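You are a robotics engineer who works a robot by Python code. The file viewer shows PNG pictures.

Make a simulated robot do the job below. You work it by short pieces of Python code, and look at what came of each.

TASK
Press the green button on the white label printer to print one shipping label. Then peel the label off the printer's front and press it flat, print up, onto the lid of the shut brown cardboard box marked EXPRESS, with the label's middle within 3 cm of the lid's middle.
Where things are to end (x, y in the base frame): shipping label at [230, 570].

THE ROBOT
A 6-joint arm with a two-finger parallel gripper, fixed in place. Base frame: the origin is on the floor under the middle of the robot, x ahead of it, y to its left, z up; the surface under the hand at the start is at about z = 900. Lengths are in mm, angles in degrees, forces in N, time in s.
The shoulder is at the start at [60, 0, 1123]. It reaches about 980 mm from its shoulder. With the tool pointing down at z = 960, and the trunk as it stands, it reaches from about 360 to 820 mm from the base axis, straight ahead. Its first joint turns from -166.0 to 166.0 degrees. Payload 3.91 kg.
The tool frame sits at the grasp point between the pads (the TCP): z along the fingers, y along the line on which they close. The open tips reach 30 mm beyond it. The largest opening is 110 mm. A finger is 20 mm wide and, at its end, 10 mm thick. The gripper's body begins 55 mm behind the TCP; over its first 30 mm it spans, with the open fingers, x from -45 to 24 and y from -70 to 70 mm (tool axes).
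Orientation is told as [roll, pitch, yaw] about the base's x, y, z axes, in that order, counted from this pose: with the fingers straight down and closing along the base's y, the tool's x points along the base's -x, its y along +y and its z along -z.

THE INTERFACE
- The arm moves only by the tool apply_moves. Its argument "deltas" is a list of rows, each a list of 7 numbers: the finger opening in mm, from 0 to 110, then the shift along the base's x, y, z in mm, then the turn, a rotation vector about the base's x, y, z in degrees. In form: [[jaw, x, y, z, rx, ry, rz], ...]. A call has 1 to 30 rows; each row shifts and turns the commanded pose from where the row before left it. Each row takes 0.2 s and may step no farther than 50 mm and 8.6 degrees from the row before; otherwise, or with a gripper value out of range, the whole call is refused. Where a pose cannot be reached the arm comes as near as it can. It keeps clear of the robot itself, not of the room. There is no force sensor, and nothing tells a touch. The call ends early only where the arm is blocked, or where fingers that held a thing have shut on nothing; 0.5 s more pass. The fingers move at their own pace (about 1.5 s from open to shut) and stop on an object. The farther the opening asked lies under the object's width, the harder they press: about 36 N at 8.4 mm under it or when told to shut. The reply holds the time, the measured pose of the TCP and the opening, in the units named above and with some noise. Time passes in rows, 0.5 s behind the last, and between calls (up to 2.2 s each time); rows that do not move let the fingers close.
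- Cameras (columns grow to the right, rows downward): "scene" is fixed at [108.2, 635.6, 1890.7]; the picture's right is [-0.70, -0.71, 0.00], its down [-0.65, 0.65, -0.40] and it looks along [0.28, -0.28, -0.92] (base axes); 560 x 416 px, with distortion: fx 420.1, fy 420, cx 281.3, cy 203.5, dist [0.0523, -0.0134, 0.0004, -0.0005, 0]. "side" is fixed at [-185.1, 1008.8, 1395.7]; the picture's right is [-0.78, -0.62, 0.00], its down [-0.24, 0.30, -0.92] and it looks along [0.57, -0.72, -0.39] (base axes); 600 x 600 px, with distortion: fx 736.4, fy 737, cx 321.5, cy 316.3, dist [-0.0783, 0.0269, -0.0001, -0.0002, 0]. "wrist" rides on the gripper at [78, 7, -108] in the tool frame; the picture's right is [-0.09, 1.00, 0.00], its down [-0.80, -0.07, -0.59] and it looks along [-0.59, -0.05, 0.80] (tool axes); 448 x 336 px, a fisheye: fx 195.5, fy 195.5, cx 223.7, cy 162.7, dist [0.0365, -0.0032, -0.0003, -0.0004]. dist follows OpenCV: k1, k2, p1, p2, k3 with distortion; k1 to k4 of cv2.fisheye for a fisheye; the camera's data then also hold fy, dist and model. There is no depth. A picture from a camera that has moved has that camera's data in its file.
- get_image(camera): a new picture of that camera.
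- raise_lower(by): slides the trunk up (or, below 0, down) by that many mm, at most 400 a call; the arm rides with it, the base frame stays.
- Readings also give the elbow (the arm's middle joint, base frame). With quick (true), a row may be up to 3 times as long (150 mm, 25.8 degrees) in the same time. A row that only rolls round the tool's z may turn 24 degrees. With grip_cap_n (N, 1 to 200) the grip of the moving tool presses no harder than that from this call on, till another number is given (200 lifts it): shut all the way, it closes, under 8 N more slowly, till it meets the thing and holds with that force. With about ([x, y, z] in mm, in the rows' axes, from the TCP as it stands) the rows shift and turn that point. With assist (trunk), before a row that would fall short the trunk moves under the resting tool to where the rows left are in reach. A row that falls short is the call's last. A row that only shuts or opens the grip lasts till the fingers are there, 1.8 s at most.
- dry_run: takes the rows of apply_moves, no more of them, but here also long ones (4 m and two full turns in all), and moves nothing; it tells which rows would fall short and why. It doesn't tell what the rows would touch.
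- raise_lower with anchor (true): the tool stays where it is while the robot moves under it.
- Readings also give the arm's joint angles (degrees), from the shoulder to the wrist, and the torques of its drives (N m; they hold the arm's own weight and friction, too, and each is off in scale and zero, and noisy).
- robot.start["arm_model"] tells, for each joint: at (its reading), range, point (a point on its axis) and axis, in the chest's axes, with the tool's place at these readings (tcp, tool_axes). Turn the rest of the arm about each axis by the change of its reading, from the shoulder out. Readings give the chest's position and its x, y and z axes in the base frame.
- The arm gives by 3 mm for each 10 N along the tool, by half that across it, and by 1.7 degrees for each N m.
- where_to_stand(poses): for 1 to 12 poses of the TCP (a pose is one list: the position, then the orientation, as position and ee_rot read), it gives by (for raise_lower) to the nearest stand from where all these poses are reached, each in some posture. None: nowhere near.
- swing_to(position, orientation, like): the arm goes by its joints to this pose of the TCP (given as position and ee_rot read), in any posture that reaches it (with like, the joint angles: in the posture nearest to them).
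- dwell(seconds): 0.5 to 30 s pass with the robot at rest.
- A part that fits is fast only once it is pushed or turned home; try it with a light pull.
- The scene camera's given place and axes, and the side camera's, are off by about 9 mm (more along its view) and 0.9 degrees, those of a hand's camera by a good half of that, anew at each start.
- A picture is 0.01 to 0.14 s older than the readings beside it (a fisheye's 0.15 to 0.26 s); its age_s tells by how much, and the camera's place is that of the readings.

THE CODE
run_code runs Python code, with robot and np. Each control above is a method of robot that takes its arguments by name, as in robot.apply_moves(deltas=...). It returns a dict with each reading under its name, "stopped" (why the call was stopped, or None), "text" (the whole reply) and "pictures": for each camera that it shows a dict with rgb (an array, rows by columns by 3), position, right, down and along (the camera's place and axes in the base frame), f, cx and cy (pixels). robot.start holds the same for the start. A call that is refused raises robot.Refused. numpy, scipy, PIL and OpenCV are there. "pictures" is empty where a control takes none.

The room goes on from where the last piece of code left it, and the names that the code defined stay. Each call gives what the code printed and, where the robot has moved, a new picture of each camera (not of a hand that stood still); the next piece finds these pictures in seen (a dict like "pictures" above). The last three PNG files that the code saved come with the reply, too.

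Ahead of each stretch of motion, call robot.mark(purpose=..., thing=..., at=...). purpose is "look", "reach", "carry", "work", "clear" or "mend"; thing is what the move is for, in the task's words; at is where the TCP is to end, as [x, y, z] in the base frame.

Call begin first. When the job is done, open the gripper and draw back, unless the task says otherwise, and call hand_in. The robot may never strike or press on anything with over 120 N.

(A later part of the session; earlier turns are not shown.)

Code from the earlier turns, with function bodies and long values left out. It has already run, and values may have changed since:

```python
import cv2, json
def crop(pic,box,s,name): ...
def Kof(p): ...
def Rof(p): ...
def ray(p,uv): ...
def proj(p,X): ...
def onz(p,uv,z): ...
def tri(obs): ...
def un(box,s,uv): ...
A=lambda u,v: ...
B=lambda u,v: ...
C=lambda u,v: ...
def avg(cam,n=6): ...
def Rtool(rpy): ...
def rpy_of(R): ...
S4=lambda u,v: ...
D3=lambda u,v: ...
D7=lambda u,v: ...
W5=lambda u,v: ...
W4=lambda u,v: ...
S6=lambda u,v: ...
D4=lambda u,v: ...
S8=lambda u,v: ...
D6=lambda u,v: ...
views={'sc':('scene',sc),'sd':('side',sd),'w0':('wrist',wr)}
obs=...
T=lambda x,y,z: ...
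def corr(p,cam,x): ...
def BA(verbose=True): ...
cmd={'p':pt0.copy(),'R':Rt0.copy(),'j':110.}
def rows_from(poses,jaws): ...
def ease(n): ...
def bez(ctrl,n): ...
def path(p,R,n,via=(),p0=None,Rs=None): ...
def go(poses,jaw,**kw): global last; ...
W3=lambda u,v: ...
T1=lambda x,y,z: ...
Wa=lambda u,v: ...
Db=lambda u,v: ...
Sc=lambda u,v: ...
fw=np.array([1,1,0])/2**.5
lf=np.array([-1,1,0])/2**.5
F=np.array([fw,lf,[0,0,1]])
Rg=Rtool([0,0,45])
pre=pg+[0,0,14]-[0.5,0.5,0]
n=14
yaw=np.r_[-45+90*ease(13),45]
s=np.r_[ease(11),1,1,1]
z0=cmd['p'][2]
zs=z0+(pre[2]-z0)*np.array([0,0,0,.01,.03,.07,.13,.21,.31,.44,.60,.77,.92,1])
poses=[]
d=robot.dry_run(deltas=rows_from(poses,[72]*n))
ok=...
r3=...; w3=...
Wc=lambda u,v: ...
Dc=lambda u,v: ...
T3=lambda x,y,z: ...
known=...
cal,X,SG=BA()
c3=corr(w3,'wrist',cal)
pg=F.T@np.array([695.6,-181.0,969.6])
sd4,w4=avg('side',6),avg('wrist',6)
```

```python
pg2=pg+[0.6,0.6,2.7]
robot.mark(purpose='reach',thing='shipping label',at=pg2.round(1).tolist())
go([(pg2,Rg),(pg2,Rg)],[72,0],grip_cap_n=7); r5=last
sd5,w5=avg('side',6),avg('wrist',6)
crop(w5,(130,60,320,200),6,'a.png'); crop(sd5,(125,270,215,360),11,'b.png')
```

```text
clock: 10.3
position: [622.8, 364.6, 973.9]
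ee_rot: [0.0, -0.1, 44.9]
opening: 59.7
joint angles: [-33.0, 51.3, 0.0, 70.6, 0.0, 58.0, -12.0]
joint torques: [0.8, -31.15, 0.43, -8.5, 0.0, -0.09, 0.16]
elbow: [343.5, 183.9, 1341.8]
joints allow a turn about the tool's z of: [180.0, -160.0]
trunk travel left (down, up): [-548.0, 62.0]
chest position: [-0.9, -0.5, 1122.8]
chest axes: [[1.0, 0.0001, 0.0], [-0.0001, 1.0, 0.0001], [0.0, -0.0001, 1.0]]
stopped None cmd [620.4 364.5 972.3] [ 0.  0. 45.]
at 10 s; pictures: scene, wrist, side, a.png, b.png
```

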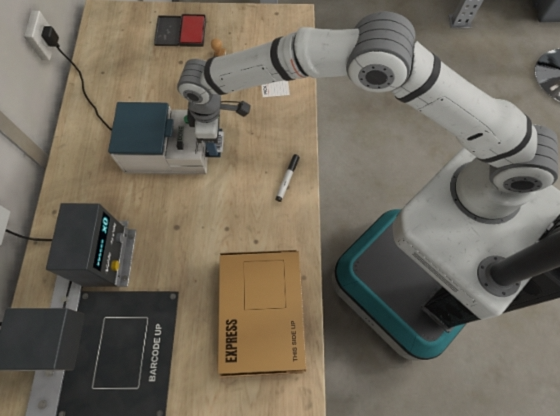

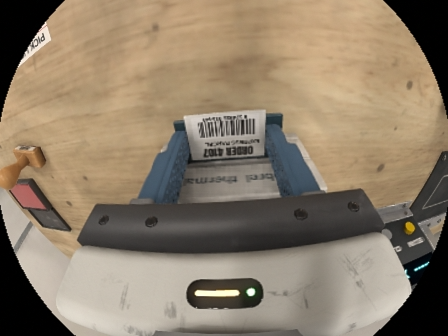

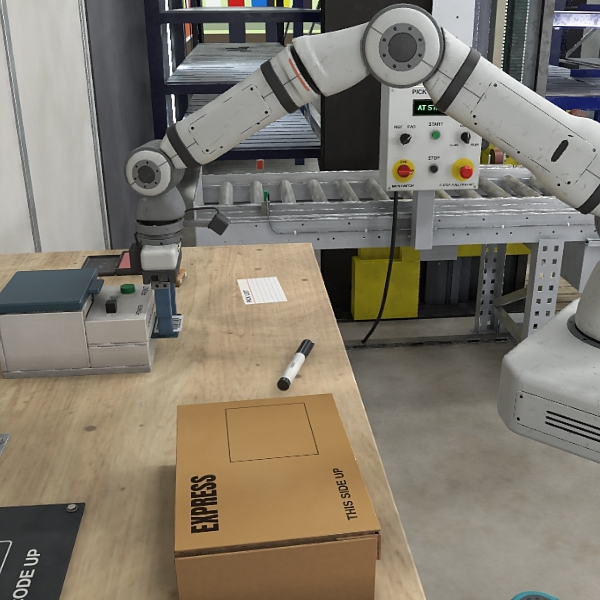

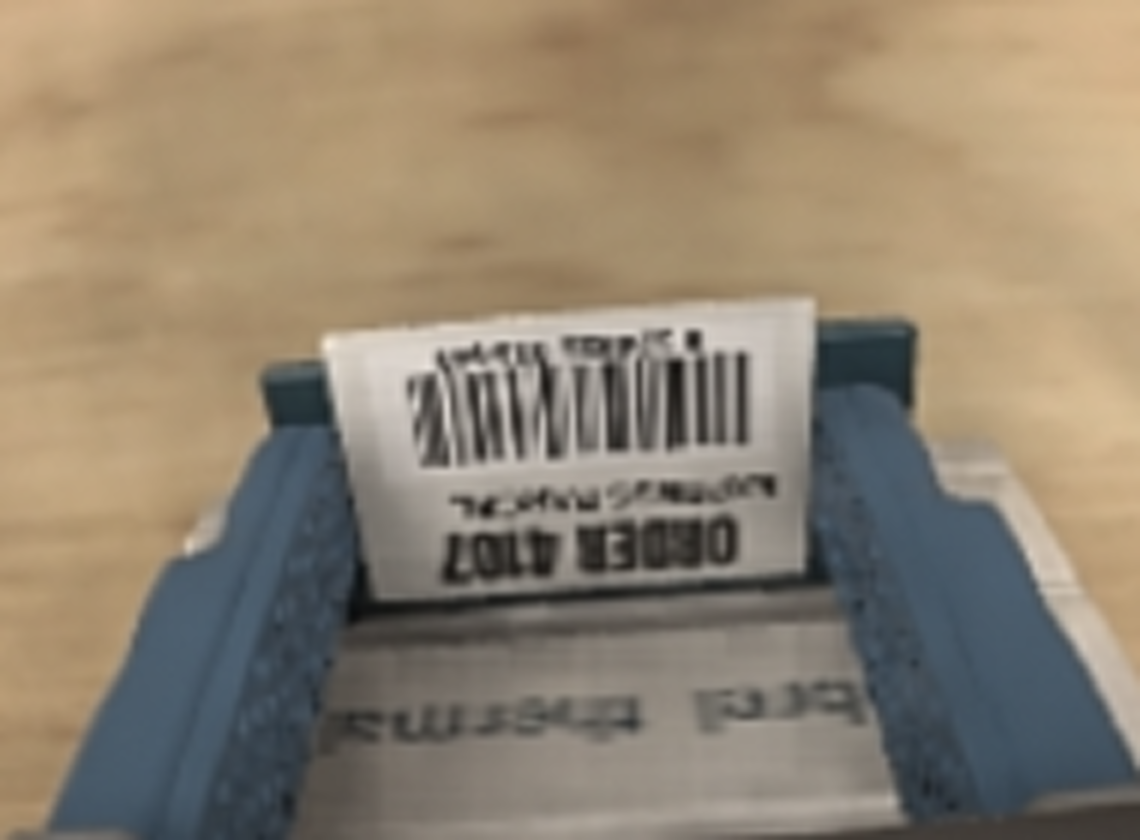

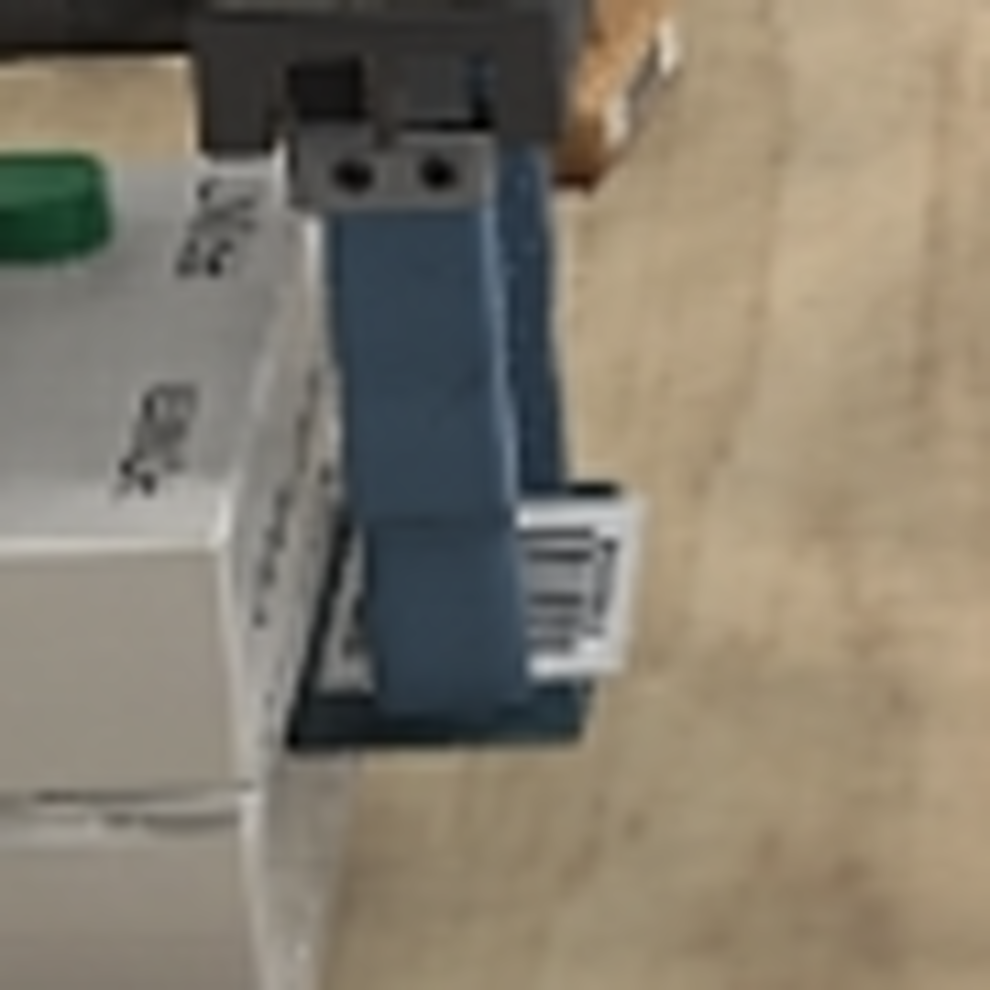

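```python
pl=pg2-fw*10+[0,0,18]
robot.mark(purpose='work',thing='shipping label',at=pl.round(1).tolist())
go([(pg2-fw*a+[0,0,z],Rg) for a,z in ((0,2.5),(2,6),(5.5,11.5),(10,18))],0); r6=last
sd6,w6=avg('side',6),avg('wrist',4)
crop(w6,(130,60,320,200),6,'a.png'); crop(sd6,(125,270,215,360),11,'b.png')
```

```text
clock: 11.6
position: [613.2, 357.2, 990.5]
ee_rot: [0.0, -0.1, 44.9]
opening: 59.5
joint angles: [-32.9, 48.5, 0.0, 73.5, 0.0, 58.0, -12.1]
joint torques: [0.56, -32.41, 0.39, -9.97, 0.01, 0.1, 0.17]
elbow: [336.5, 176.8, 1359.2]
joints allow a turn about the tool's z of: [180.0, -160.0]
trunk travel left (down, up): [-548.0, 62.0]
chest position: [-0.6, -0.2, 1122.8]
chest axes: [[1.0, 0.0001, -0.0003], [-0.0001, 1.0, -0.0002], [0.0003, 0.0002, 1.0]]
stopped None cmd [613.4 357.4 990.3] [ 0.  0. 45.]
at 12 s; pictures: scene, wrist, side, a.png, b.png
```

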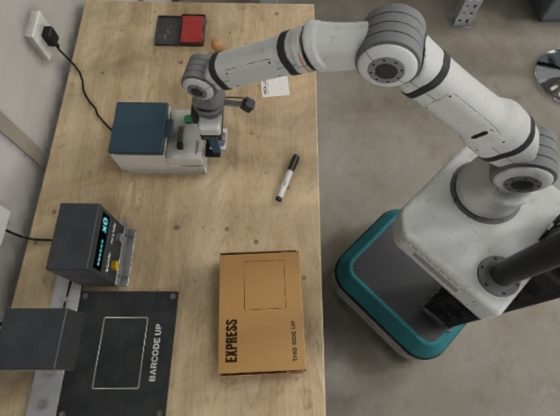

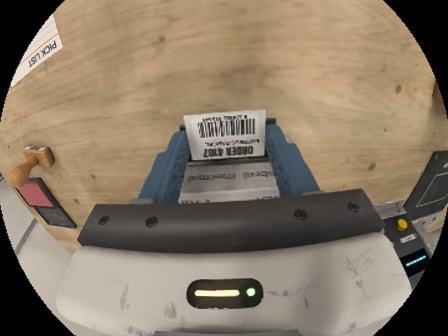

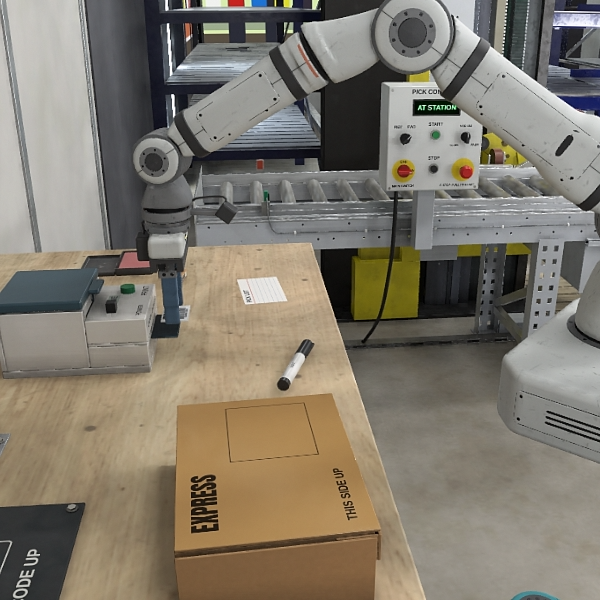

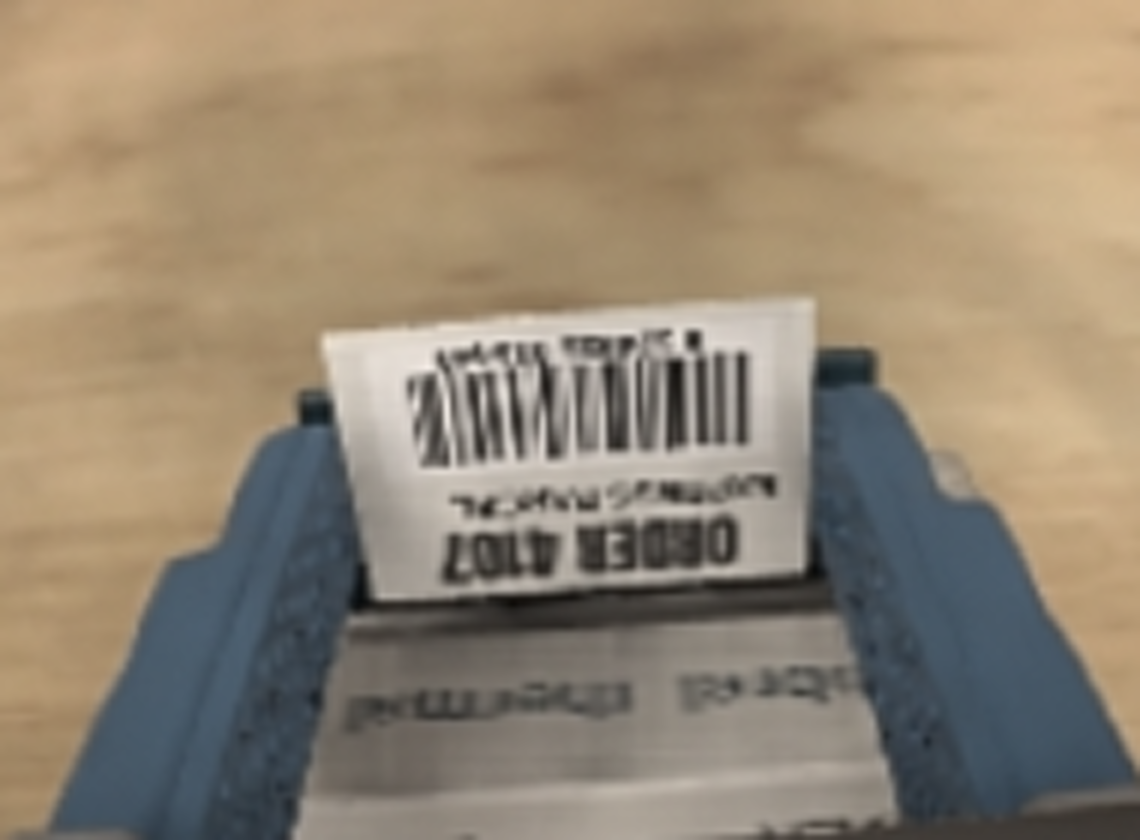

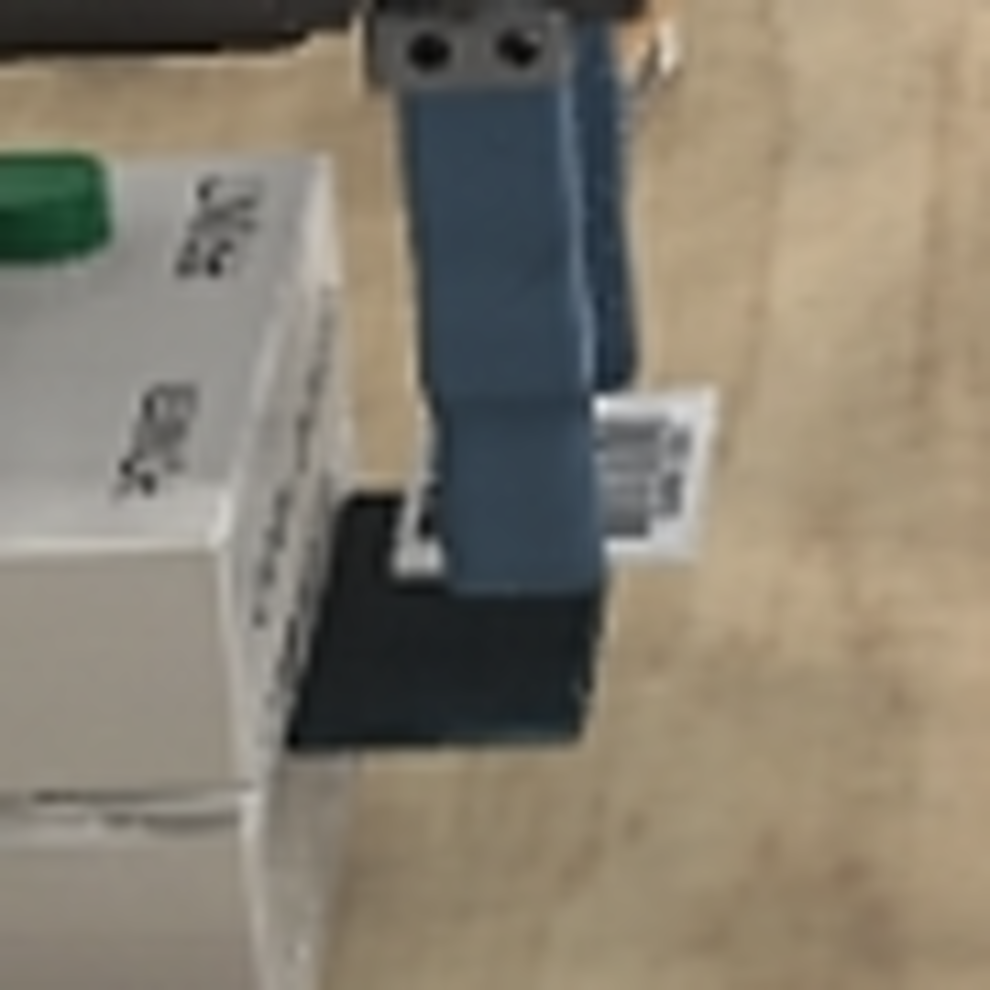

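```python
Rp=Rtool([0,0,47.8]); pc=np.array([232.3,572.3,1009.0])
above=pc+[0,0,15]
poses=path(above,Rp,14,via=[cmd['p']-fw*35+lf*20+[0,0,85],above+[15,-8,60]])
print(np.array([F@p for p,R in poses])); print(np.linalg.norm(np.array(rows_from(poses,[0]*14))[:,1:4],axis=1))
d=robot.dry_run(deltas=rows_from(poses,[0]*14)); print(d['text'])
if 'every row' in d['text']:
    robot.mark(purpose='carry',thing='shipping label',at=pc.tolist())
    go(poses,0); r7=last
    sc7,sd7,w7=avg('scene',4),avg('side',4),avg('wrist',4)
    crop(w7,(0,0,448,230),3,'a.png'); crop(sd7,(160,350,400,570),4,'b.png')
```

```text
[[ 681.8 -176.6 1000.7]
 [ 671.  -156.5 1019.4]
 [ 658.8 -123.7 1035. ]
 [ 647.8  -88.4 1045.4]
 [ 637.6  -52.  1052.7]
 [ 627.9  -15.2 1057.8]
 [ 618.6   22.  1061. ]
 [ 609.7   59.3 1062.5]
 [ 601.    96.8 1062.4]
 [ 592.5  134.2 1060.4]
 [ 584.3  171.5 1055.8]
 [ 576.3  208.1 1047.2]
 [ 570.6  233.8 1033.9]
 [ 568.9  240.4 1024. ]]
[12.2 29.5 38.4 38.4 38.4 38.4 38.4 38.4 38.4 38.4 38.4 38.4 29.5 12.1]
every row is in reach
clock: 15.0
position: [235.3, 572.1, 1023.2]
ee_rot: [0.0, -0.1, 47.9]
opening: 59.5
joint angles: [-73.0, 37.8, 0.0, 87.9, 0.0, 54.2, 25.1]
joint torques: [1.4, -29.48, 0.53, -8.96, 0.13, -0.12, 0.11]
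elbow: [139.8, 263.3, 1414.3]
joints allow a turn about the tool's z of: [140.0, -190.0]
trunk travel left (down, up): [-548.0, 62.0]
chest position: [-0.9, -0.4, 1122.8]
chest axes: [[1.0, 0.0001, 0.0], [-0.0001, 1.0, 0.0], [0.0, 0.0, 1.0]]
stopped None cmd [ 232.3  572.3 1024. ] [ 0.   0.  47.8]
at 15 s; pictures: scene, wrist, side, a.png, b.png
```

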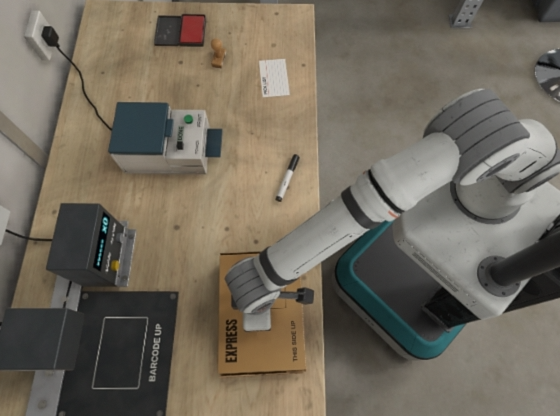

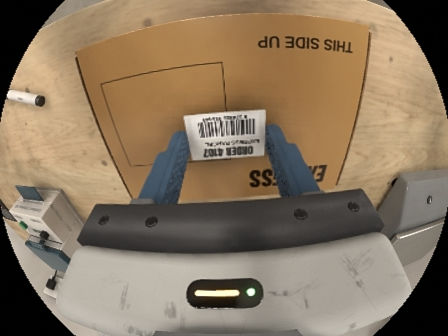

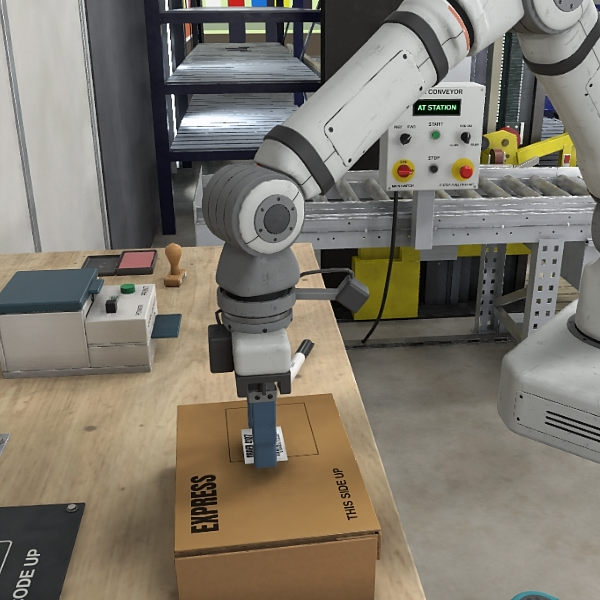

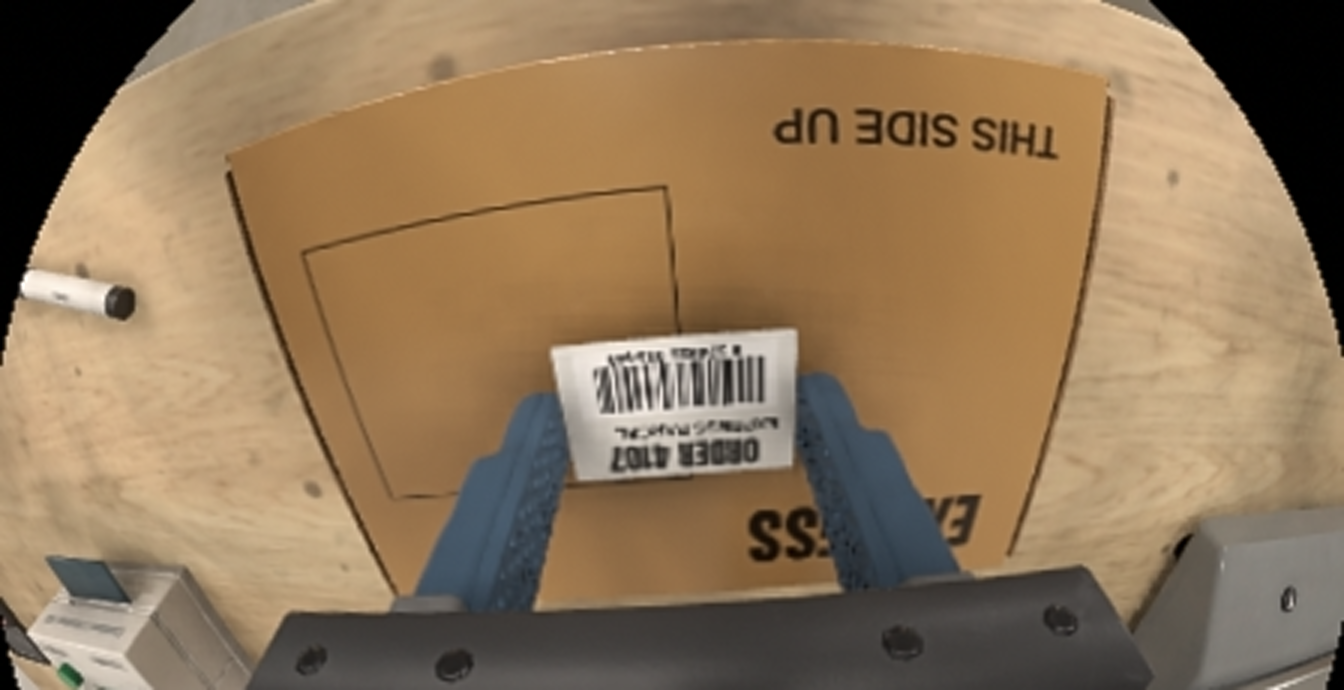

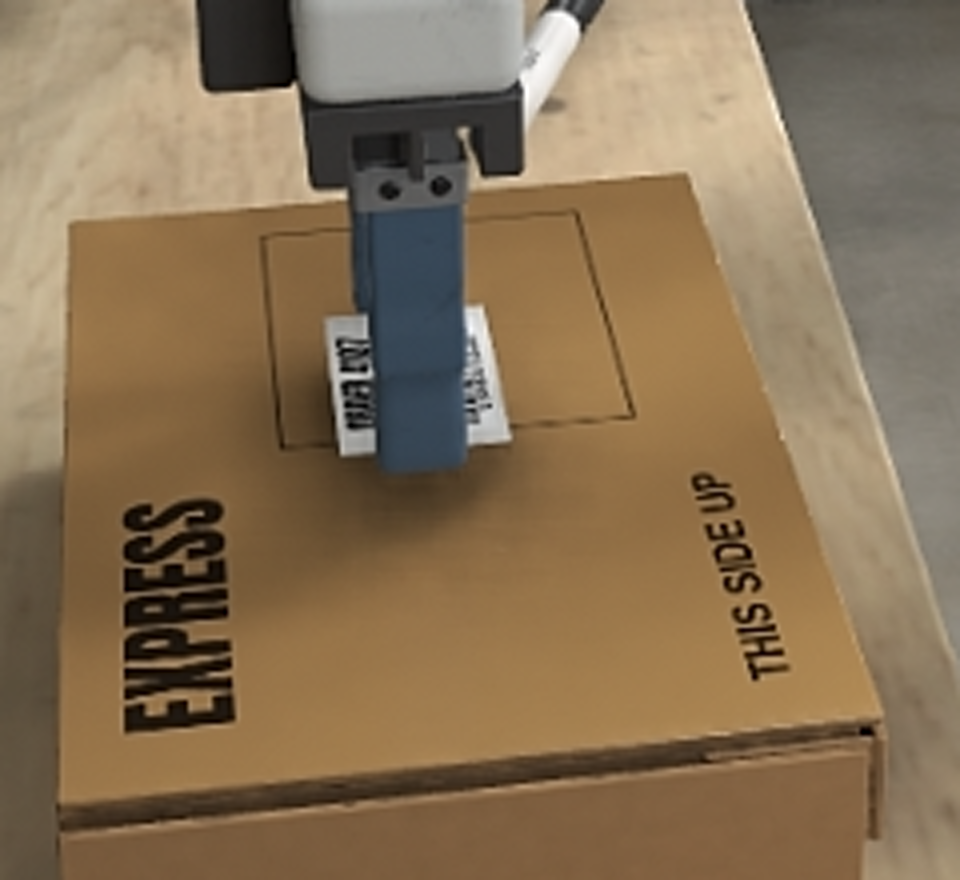

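```python
D4b=lambda u,v:un((160,350),4,(u,v))
views['w7']=('wrist',w7)
for k,uv in dict(box2=(226,157),box3=(1107,79),sq1=(392,498),sq2=(303,253),sq3=(666,186)).items(): obs[k]['w7']=W3(*uv)
obs['H1']=dict(w7=W3(551,347),sd=D4b(483,306));obs['H2']=dict(w7=W3(798,329),sd=D4b(511,440));obs['H3']=dict(w7=W3(793,467),sd=D4b(341,456));obs['H4']=dict(w7=W3(577,481),sd=D4b(325,318))
cal7,X7,SG=BA(False)
Hc=np.mean([X7['H%d'%i] for i in (1,2,3,4)],0);Bc=np.mean([X7['box%d'%i] for i in (1,2,3,4)],0)
print(Hc,Bc,[X7[k] for k in ['H1','H2','H3','H4','sq1','sq2','sq3','sq4']])
print('tcp from cam',w7['position']-Rtool(r7['ee_rot'])@np.array([76.9,5.8,-110.3]))
```

```text
[236.2 569.9 993.2] [234.1 570.1 976.6] [array([245. , 534.7, 993. ]), array([200.3, 575.5, 993.3]), array([227.5, 605.2, 993.2]), array([272.2, 564.4, 993.3]), array([334.1, 526.6, 976.2]), array([274.4, 462.4, 977.6]), array([198.9, 530.7, 977. ]), array([257.2, 595.6, 977. ])]
tcp from cam [ 234.3  571.3 1023.1]
at 15 s; pictures: none, as the robot has not moved
```

```python
pc=np.array([231.5,572.3,1007.3])
robot.mark(purpose='carry',thing='shipping label',at=pc.tolist())
go([(pc+[0,0,z],Rp) for z in (9.5,4,1.2,0)],0); r8=last
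sd8,w8=avg('side',4),avg('wrist',4)
crop(w8,(0,0,448,230),3,'a.png'); crop(sd8,(160,350,400,570),4,'b.png')
```

```text
clock: 16.0
position: [232.9, 571.7, 1008.8]
ee_rot: [0.0, -0.1, 47.9]
opening: 59.5
joint angles: [-73.2, 38.9, 0.0, 88.7, 0.0, 52.2, 25.3]
joint torques: [0.72, -26.5, 0.46, -8.45, -0.1, -0.18, 0.24]
elbow: [142.3, 268.1, 1412.2]
joints allow a turn about the tool's z of: [140.0, -190.0]
trunk travel left (down, up): [-548.0, 62.0]
chest position: [-0.9, -0.4, 1122.8]
chest axes: [[1.0, 0.0001, 0.0], [-0.0001, 1.0, 0.0], [0.0, 0.0, 1.0]]
stopped None cmd [ 231.5  572.3 1007.3] [ 0.   0.  47.8]
at 16 s; pictures: scene, wrist, side, a.png, b.png
```

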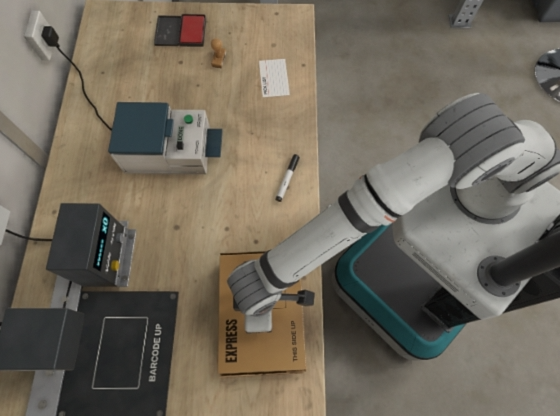

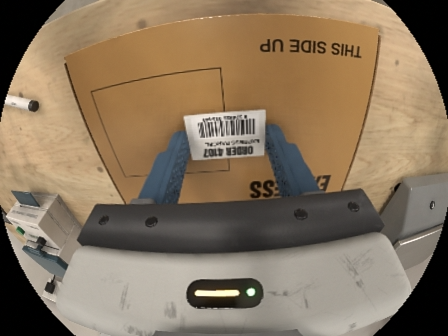

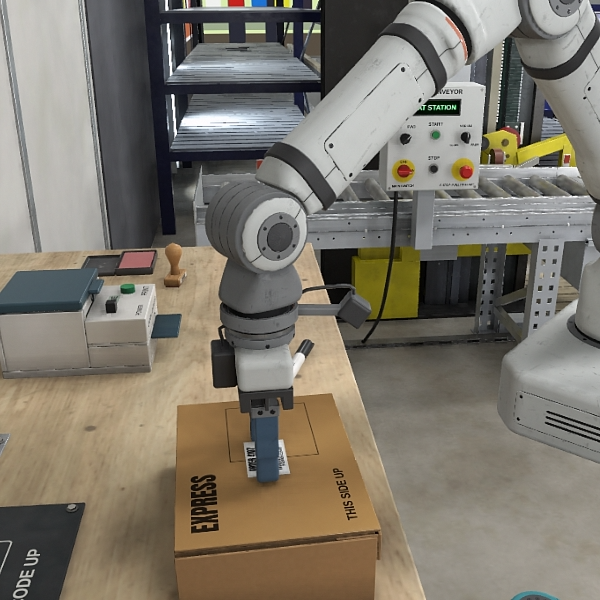

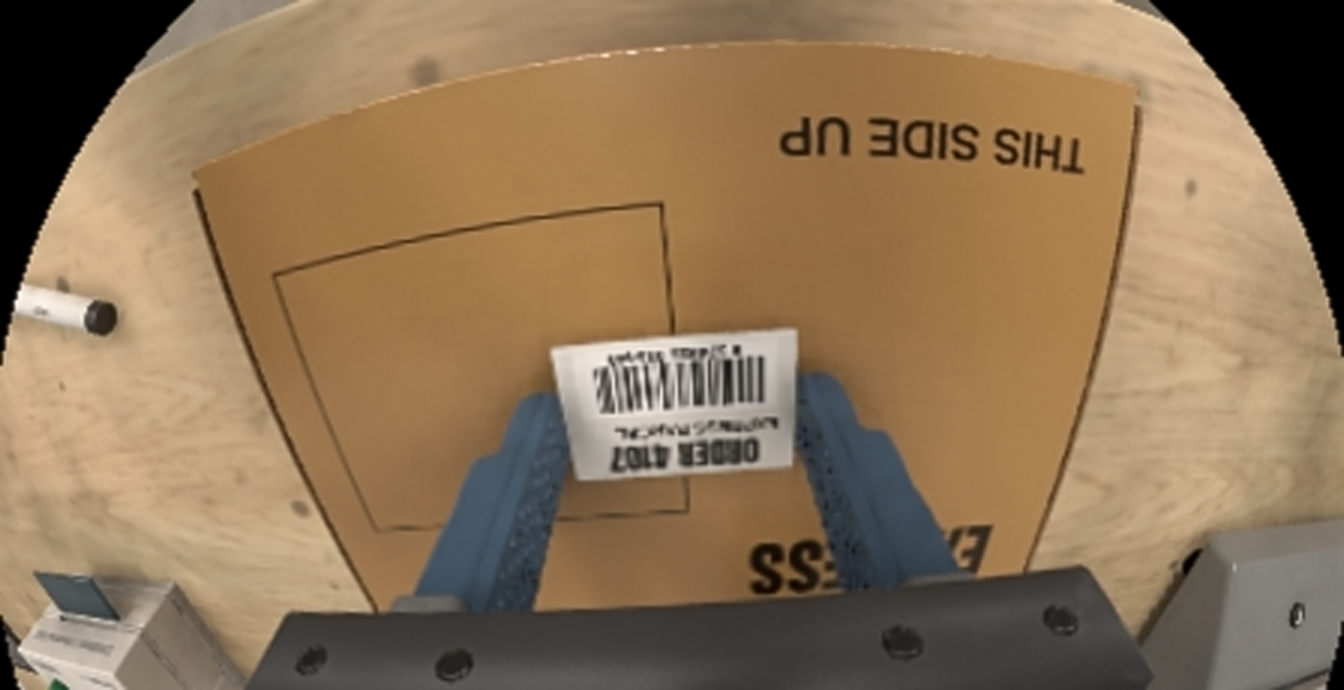

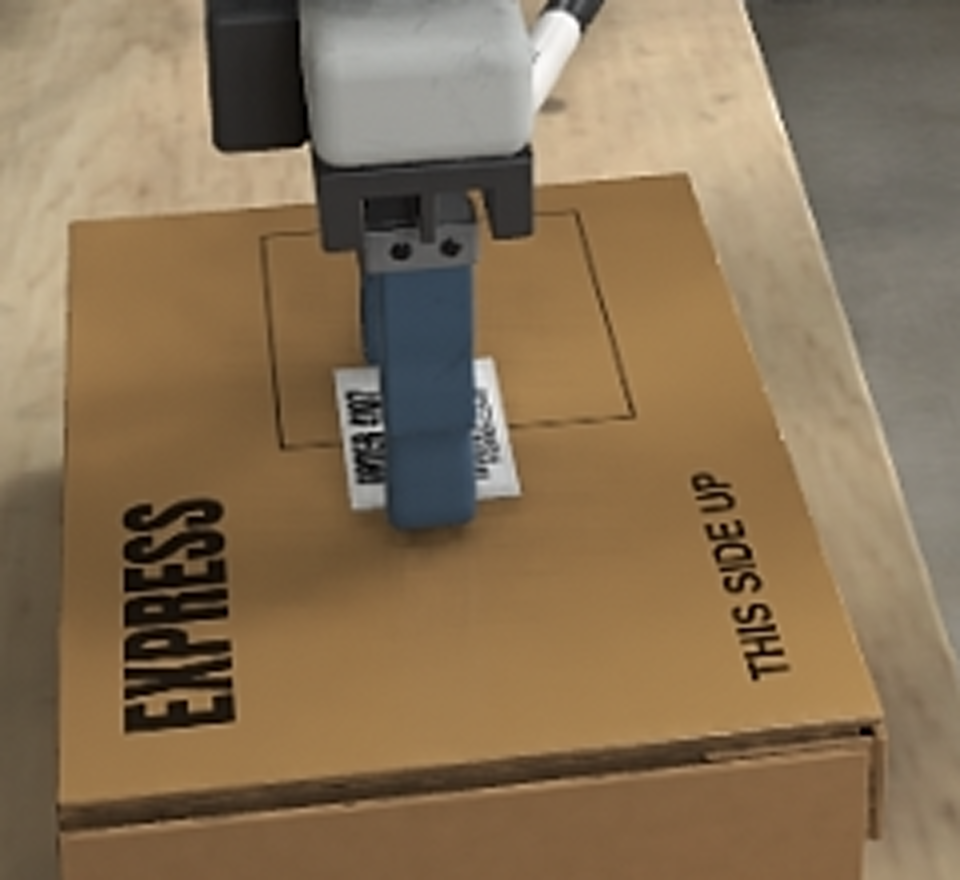

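```python
up=pc+[-1.2,-1.3,12]
robot.mark(purpose='clear',thing='shipping label',at=up.round(1).tolist())
go([(pc,Rp),(pc+[-.4,-.4,6],Rp),(up,Rp)],70)
wa=robot.get_image(camera='wrist')['pictures']['wrist']
pp_=up.copy(); pp_[2]=1005.5
if last['opening']>66 and last['position'][2]>1016:
    robot.mark(purpose='work',thing='shipping label',at=pp_.round(1).tolist())
    go([(up,Rp)],0,grip_cap_n=25)
sd9,w9=avg('side',4),avg('wrist',4)
crop(w9,(0,0,448,230),3,'a.png'); crop(sd9,(160,350,400,570),4,'b.png')
```

```text
clock: 17.3
position: [232.5, 571.4, 1020.5]
ee_rot: [0.0, -0.1, 47.9]
opening: 70.5
joint angles: [-73.2, 37.9, 0.0, 88.6, 0.0, 53.3, 25.3]
joint torques: [0.77, -29.51, 0.43, -9.6, 0.04, 0.09, 0.17]
elbow: [140.1, 267.7, 1415.2]
joints allow a turn about the tool's z of: [140.0, -190.0]
trunk travel left (down, up): [-548.0, 62.0]
chest position: [-0.9, -0.2, 1122.8]
chest axes: [[1.0, 0.0, 0.0], [0.0, 1.0, -0.0002], [0.0, 0.0002, 1.0]]
stopped None cmd [ 230.3  571.  1019.3] [ 0.   0.  47.8]
clock: 19.9
position: [232.2, 571.7, 1020.8]
ee_rot: [0.0, -0.1, 47.9]
opening: 0.2
joint angles: [-73.2, 38.0, 0.0, 88.5, -0.1, 53.4, 25.3]
joint torques: [0.79, -28.62, 0.53, -9.07, 0.04, -0.02, 0.16]
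elbow: [140.1, 267.7, 1415.2]
joints allow a turn about the tool's z of: [140.0, -190.0]
trunk travel left (down, up): [-548.0, 62.0]
chest position: [-0.9, -0.3, 1122.8]
chest axes: [[1.0, 0.0, 0.0], [0.0, 1.0, -0.0001], [0.0, 0.0001, 1.0]]
stopped None cmd [ 230.3  571.  1019.3] [ 0.   0.  47.8]
at 20 s; pictures: scene, wrist, side, a.png, b.png
```

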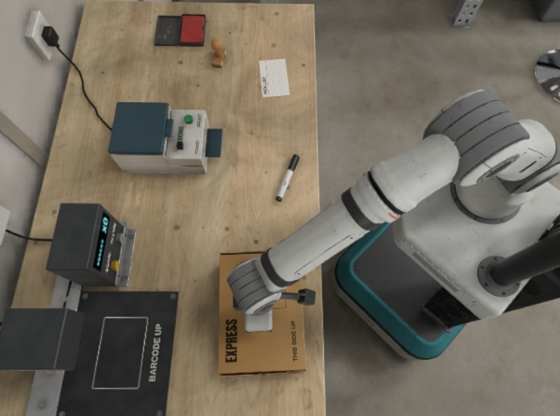

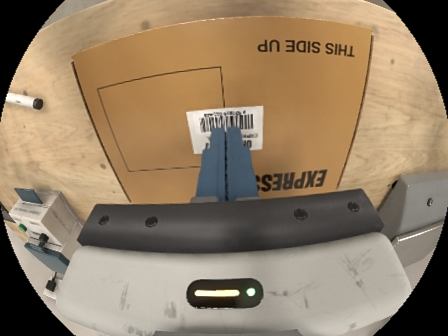

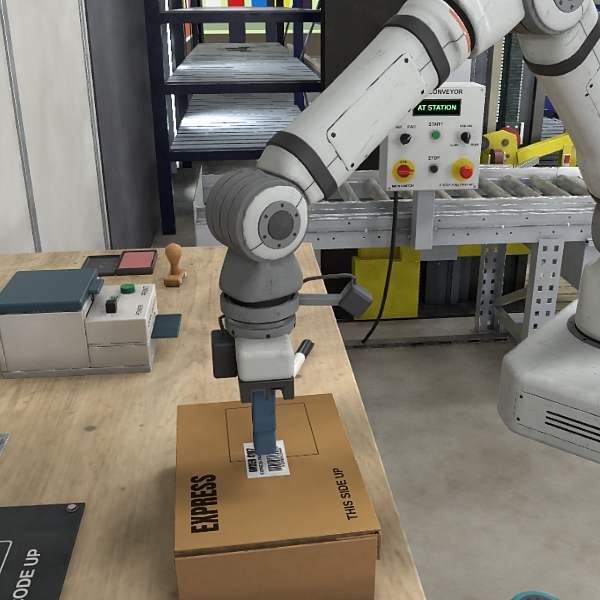

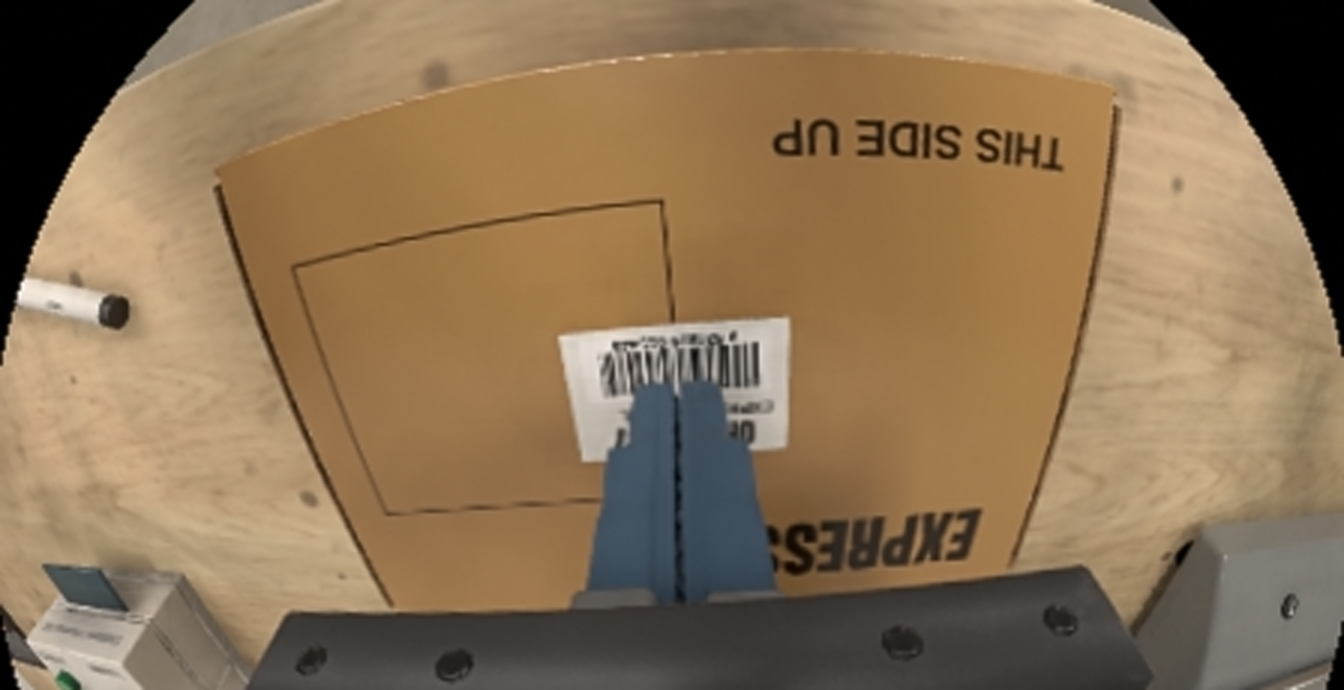

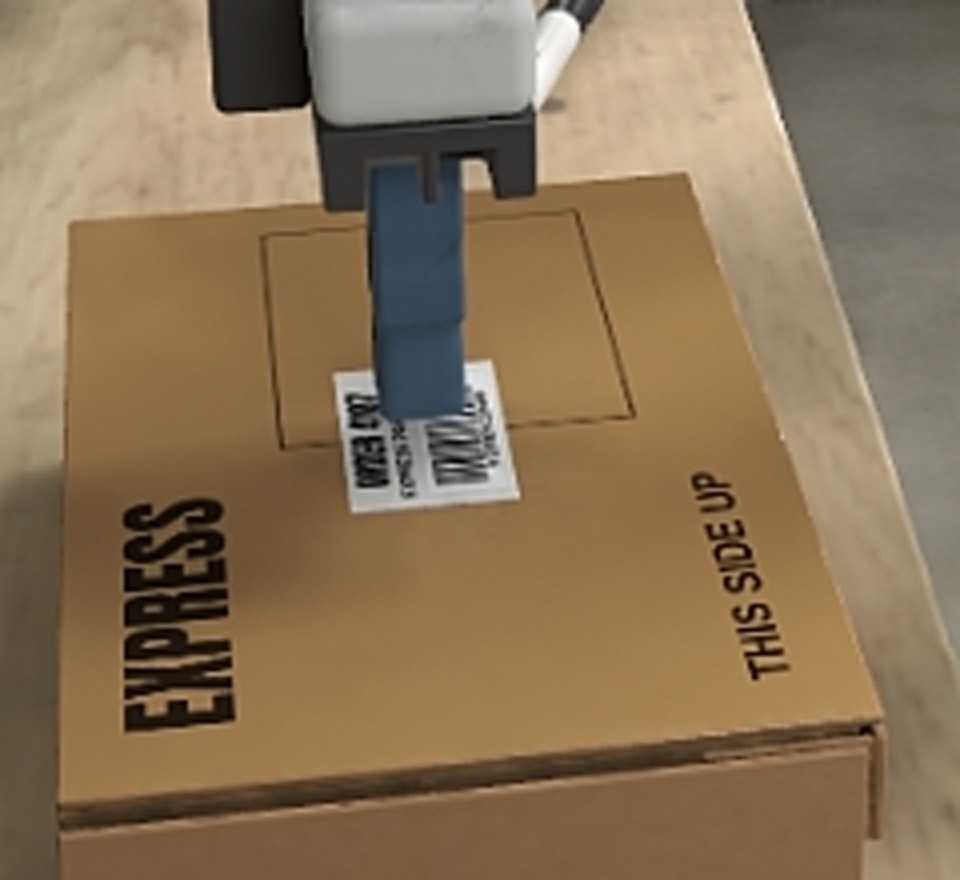

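```python
pp_=up.copy(); pp_[2]=1004.7
robot.mark(purpose='work',thing='shipping label',at=pp_.round(1).tolist())
go([(pp_+[0,0,z],Rp) for z in (8.5,4,1.3,0,0,0,0)],0)
sd10,w10=avg('side',4),avg('wrist',4)
crop(w10,(0,0,448,230),3,'a.png'); crop(sd10,(160,350,400,570),4,'b.png')
```

```text
clock: 21.4
position: [233.1, 571.2, 1008.2]
ee_rot: [0.0, -0.2, 47.9]
opening: 0.2
joint angles: [-73.2, 38.8, 0.0, 88.9, -0.1, 52.1, 25.3]
joint torques: [0.73, -23.99, 0.6, -6.87, 0.03, -0.21, 0.16]
elbow: [140.7, 266.0, 1411.1]
joints allow a turn about the tool's z of: [140.0, -190.0]
trunk travel left (down, up): [-548.0, 62.0]
chest position: [-1.1, -0.8, 1122.8]
chest axes: [[1.0, 0.0, 0.0002], [0.0, 1.0, 0.0004], [-0.0002, -0.0004, 1.0]]
stopped None cmd [ 230.3  571.  1004.7] [ 0.   0.  47.8]
at 21 s; pictures: scene, wrist, side, a.png, b.png
```

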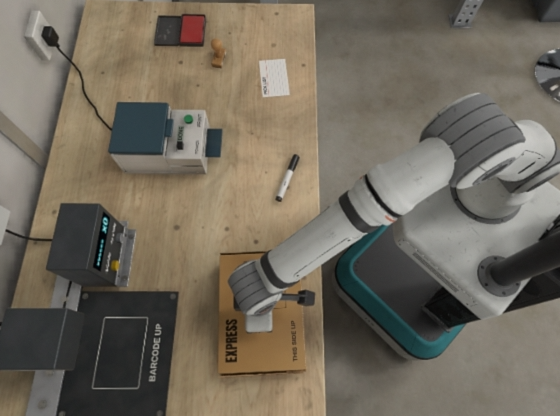

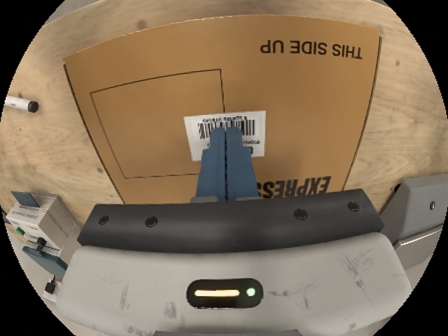

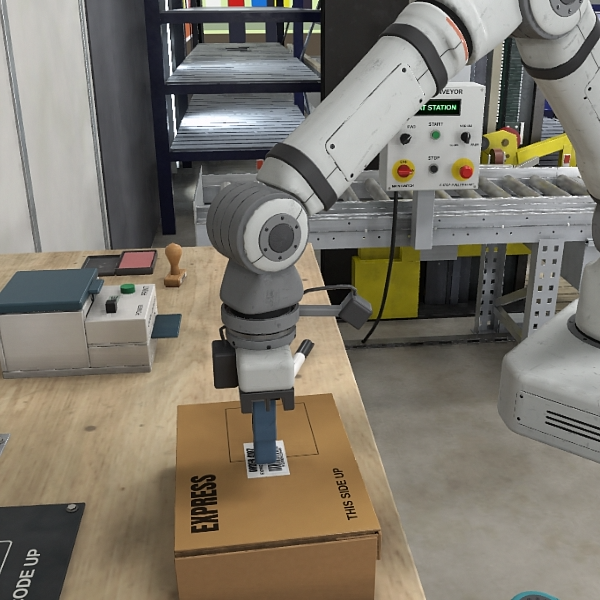

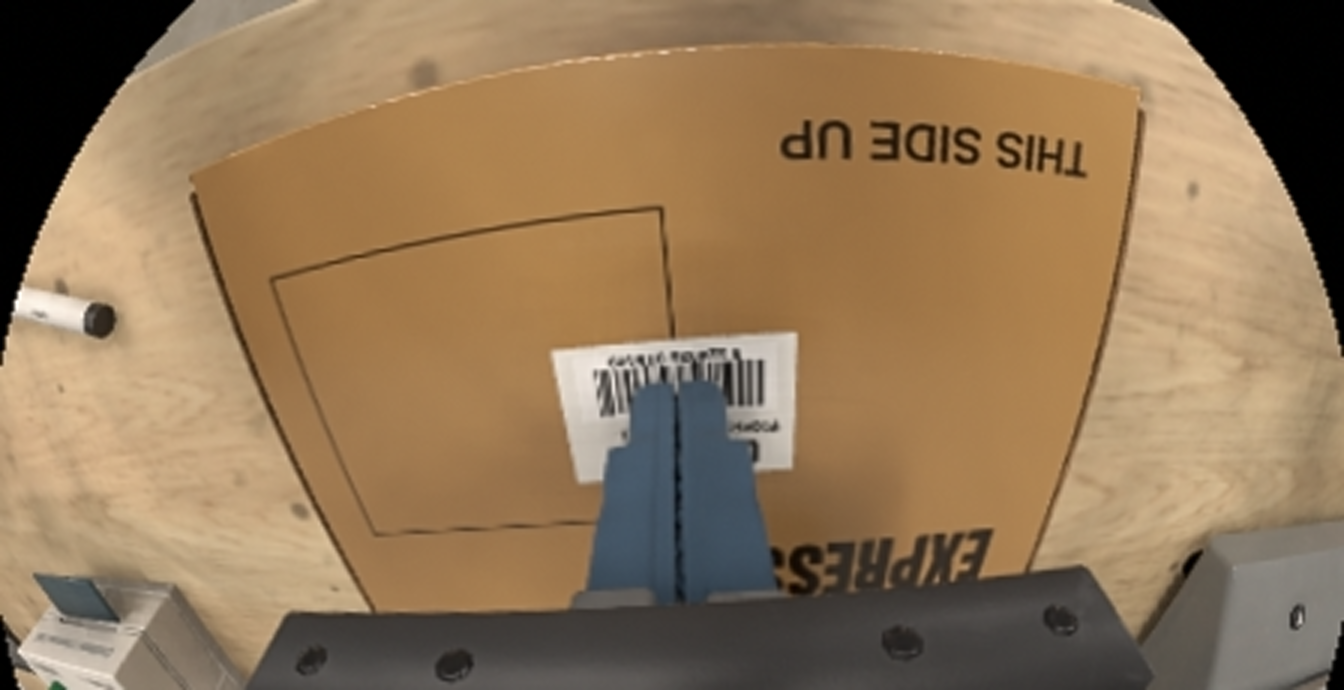

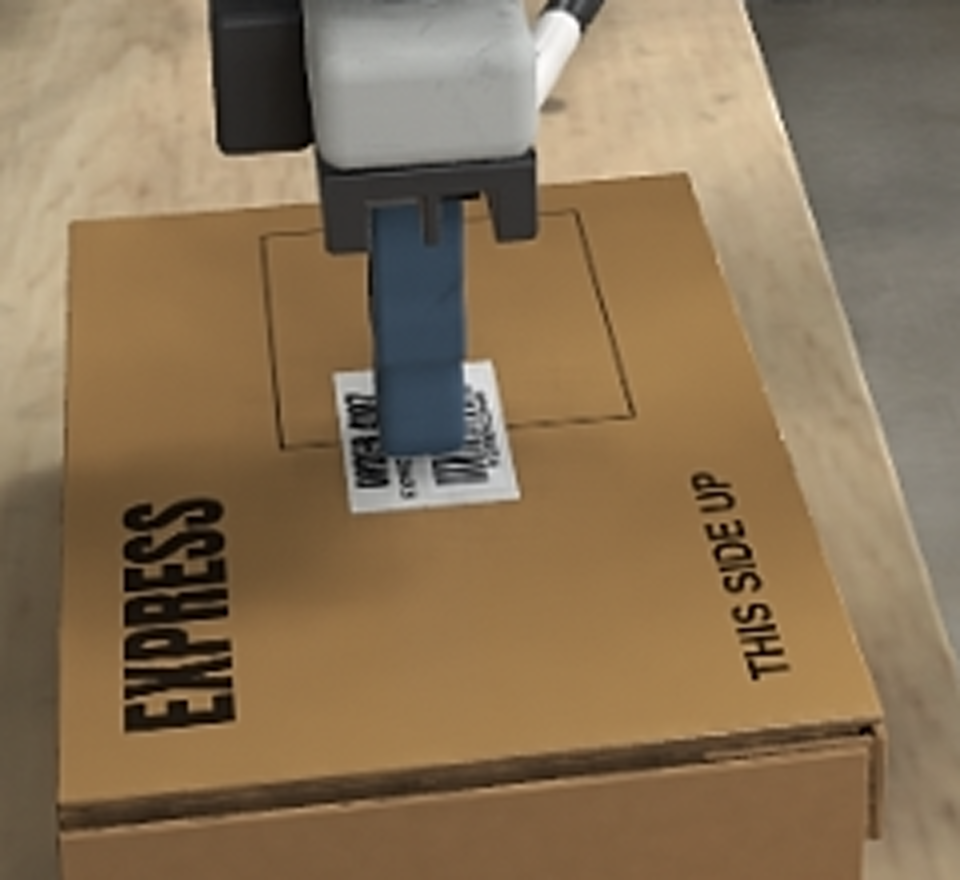

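```python
p2=pp_-[0,0,2.4]
robot.mark(purpose='work',thing='shipping label',at=p2.round(1).tolist())
go([(p2+[0,0,z],Rp) for z in (1,0,0,0,0)],0)
out=p2+[35,-70,150]
robot.mark(purpose='clear',thing='shipping label',at=out.round(1).tolist())
poses=path(out,Rp,7,via=[p2+[0,0,100]])
go(poses,[0,0,110,110,110,110,110],grip_cap_n=200)
scE,sdE,wE=avg('scene',4),avg('side',4),avg('wrist',4)
crop(wE,(0,0,448,230),3,'a.png'); crop(sdE,(160,350,400,570),4,'b.png'); crop(scE,(90,80,340,390),3,'c.png')
# label's middle in the lid's own frame
Hm=cv2.getPerspectiveTransform(np.float32([obs['box%d'%i]['sd'] for i in (1,2,3,4)]),np.float32([[-87,-120],[87,-120],[87,120],[-87,120]]))
im=sdE['rgb'].astype(int); m=np.zeros(im.shape[:2],bool); m[425:500,225:310]=(im[425:500,225:310,2]>140)
ys,xs=np.nonzero(m); q=cv2.perspectiveTransform(np.float32(np.c_[xs,ys])[None],Hm)[0]; print(cv2.minAreaRect(q))
```

```text
clock: 22.5
position: [233.0, 571.1, 1008.2]
ee_rot: [0.1, -0.3, 47.9]
opening: 0.2
joint angles: [-73.2, 38.8, 0.0, 89.0, -0.1, 51.8, 25.4]
joint torques: [-0.12, -19.42, 0.45, -3.41, 0.25, 0.15, 0.17]
elbow: [143.2, 270.0, 1410.5]
joints allow a turn about the tool's z of: [140.0, -190.0]
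trunk travel left (down, up): [-548.0, 62.0]
chest position: [-1.1, -1.1, 1122.8]
chest axes: [[1.0, 0.0, 0.0002], [0.0, 1.0, 0.0007], [-0.0002, -0.0007, 1.0]]
stopped None cmd [ 230.3  571.  1002.3] [ 0.   0.  47.8]
clock: 24.4
position: [265.6, 500.6, 1153.7]
ee_rot: [0.2, -0.4, 47.9]
opening: 109.8
joint angles: [-67.5, 22.6, 0.0, 92.0, 0.1, 65.1, 19.5]
joint torques: [0.26, -22.76, 0.4, -10.46, -0.06, 0.08, 0.21]
elbow: [131.5, 172.8, 1479.2]
joints allow a turn about the tool's z of: [150.0, -190.0]
trunk travel left (down, up): [-548.0, 62.0]
chest position: [-0.8, -0.5, 1122.8]
chest axes: [[1.0, 0.0, -0.0001], [0.0, 1.0, 0.0001], [0.0001, -0.0001, 1.0]]
stopped None cmd [ 265.3  501.  1152.3] [ 0.   0.  47.8]
((0.09778213500976562, -2.1300315856933594), (40.51189422607422, 61.362335205078125), 0.3612809181213379)
at 24 s; pictures: scene, wrist, side, a.png, b.png, c.png
```

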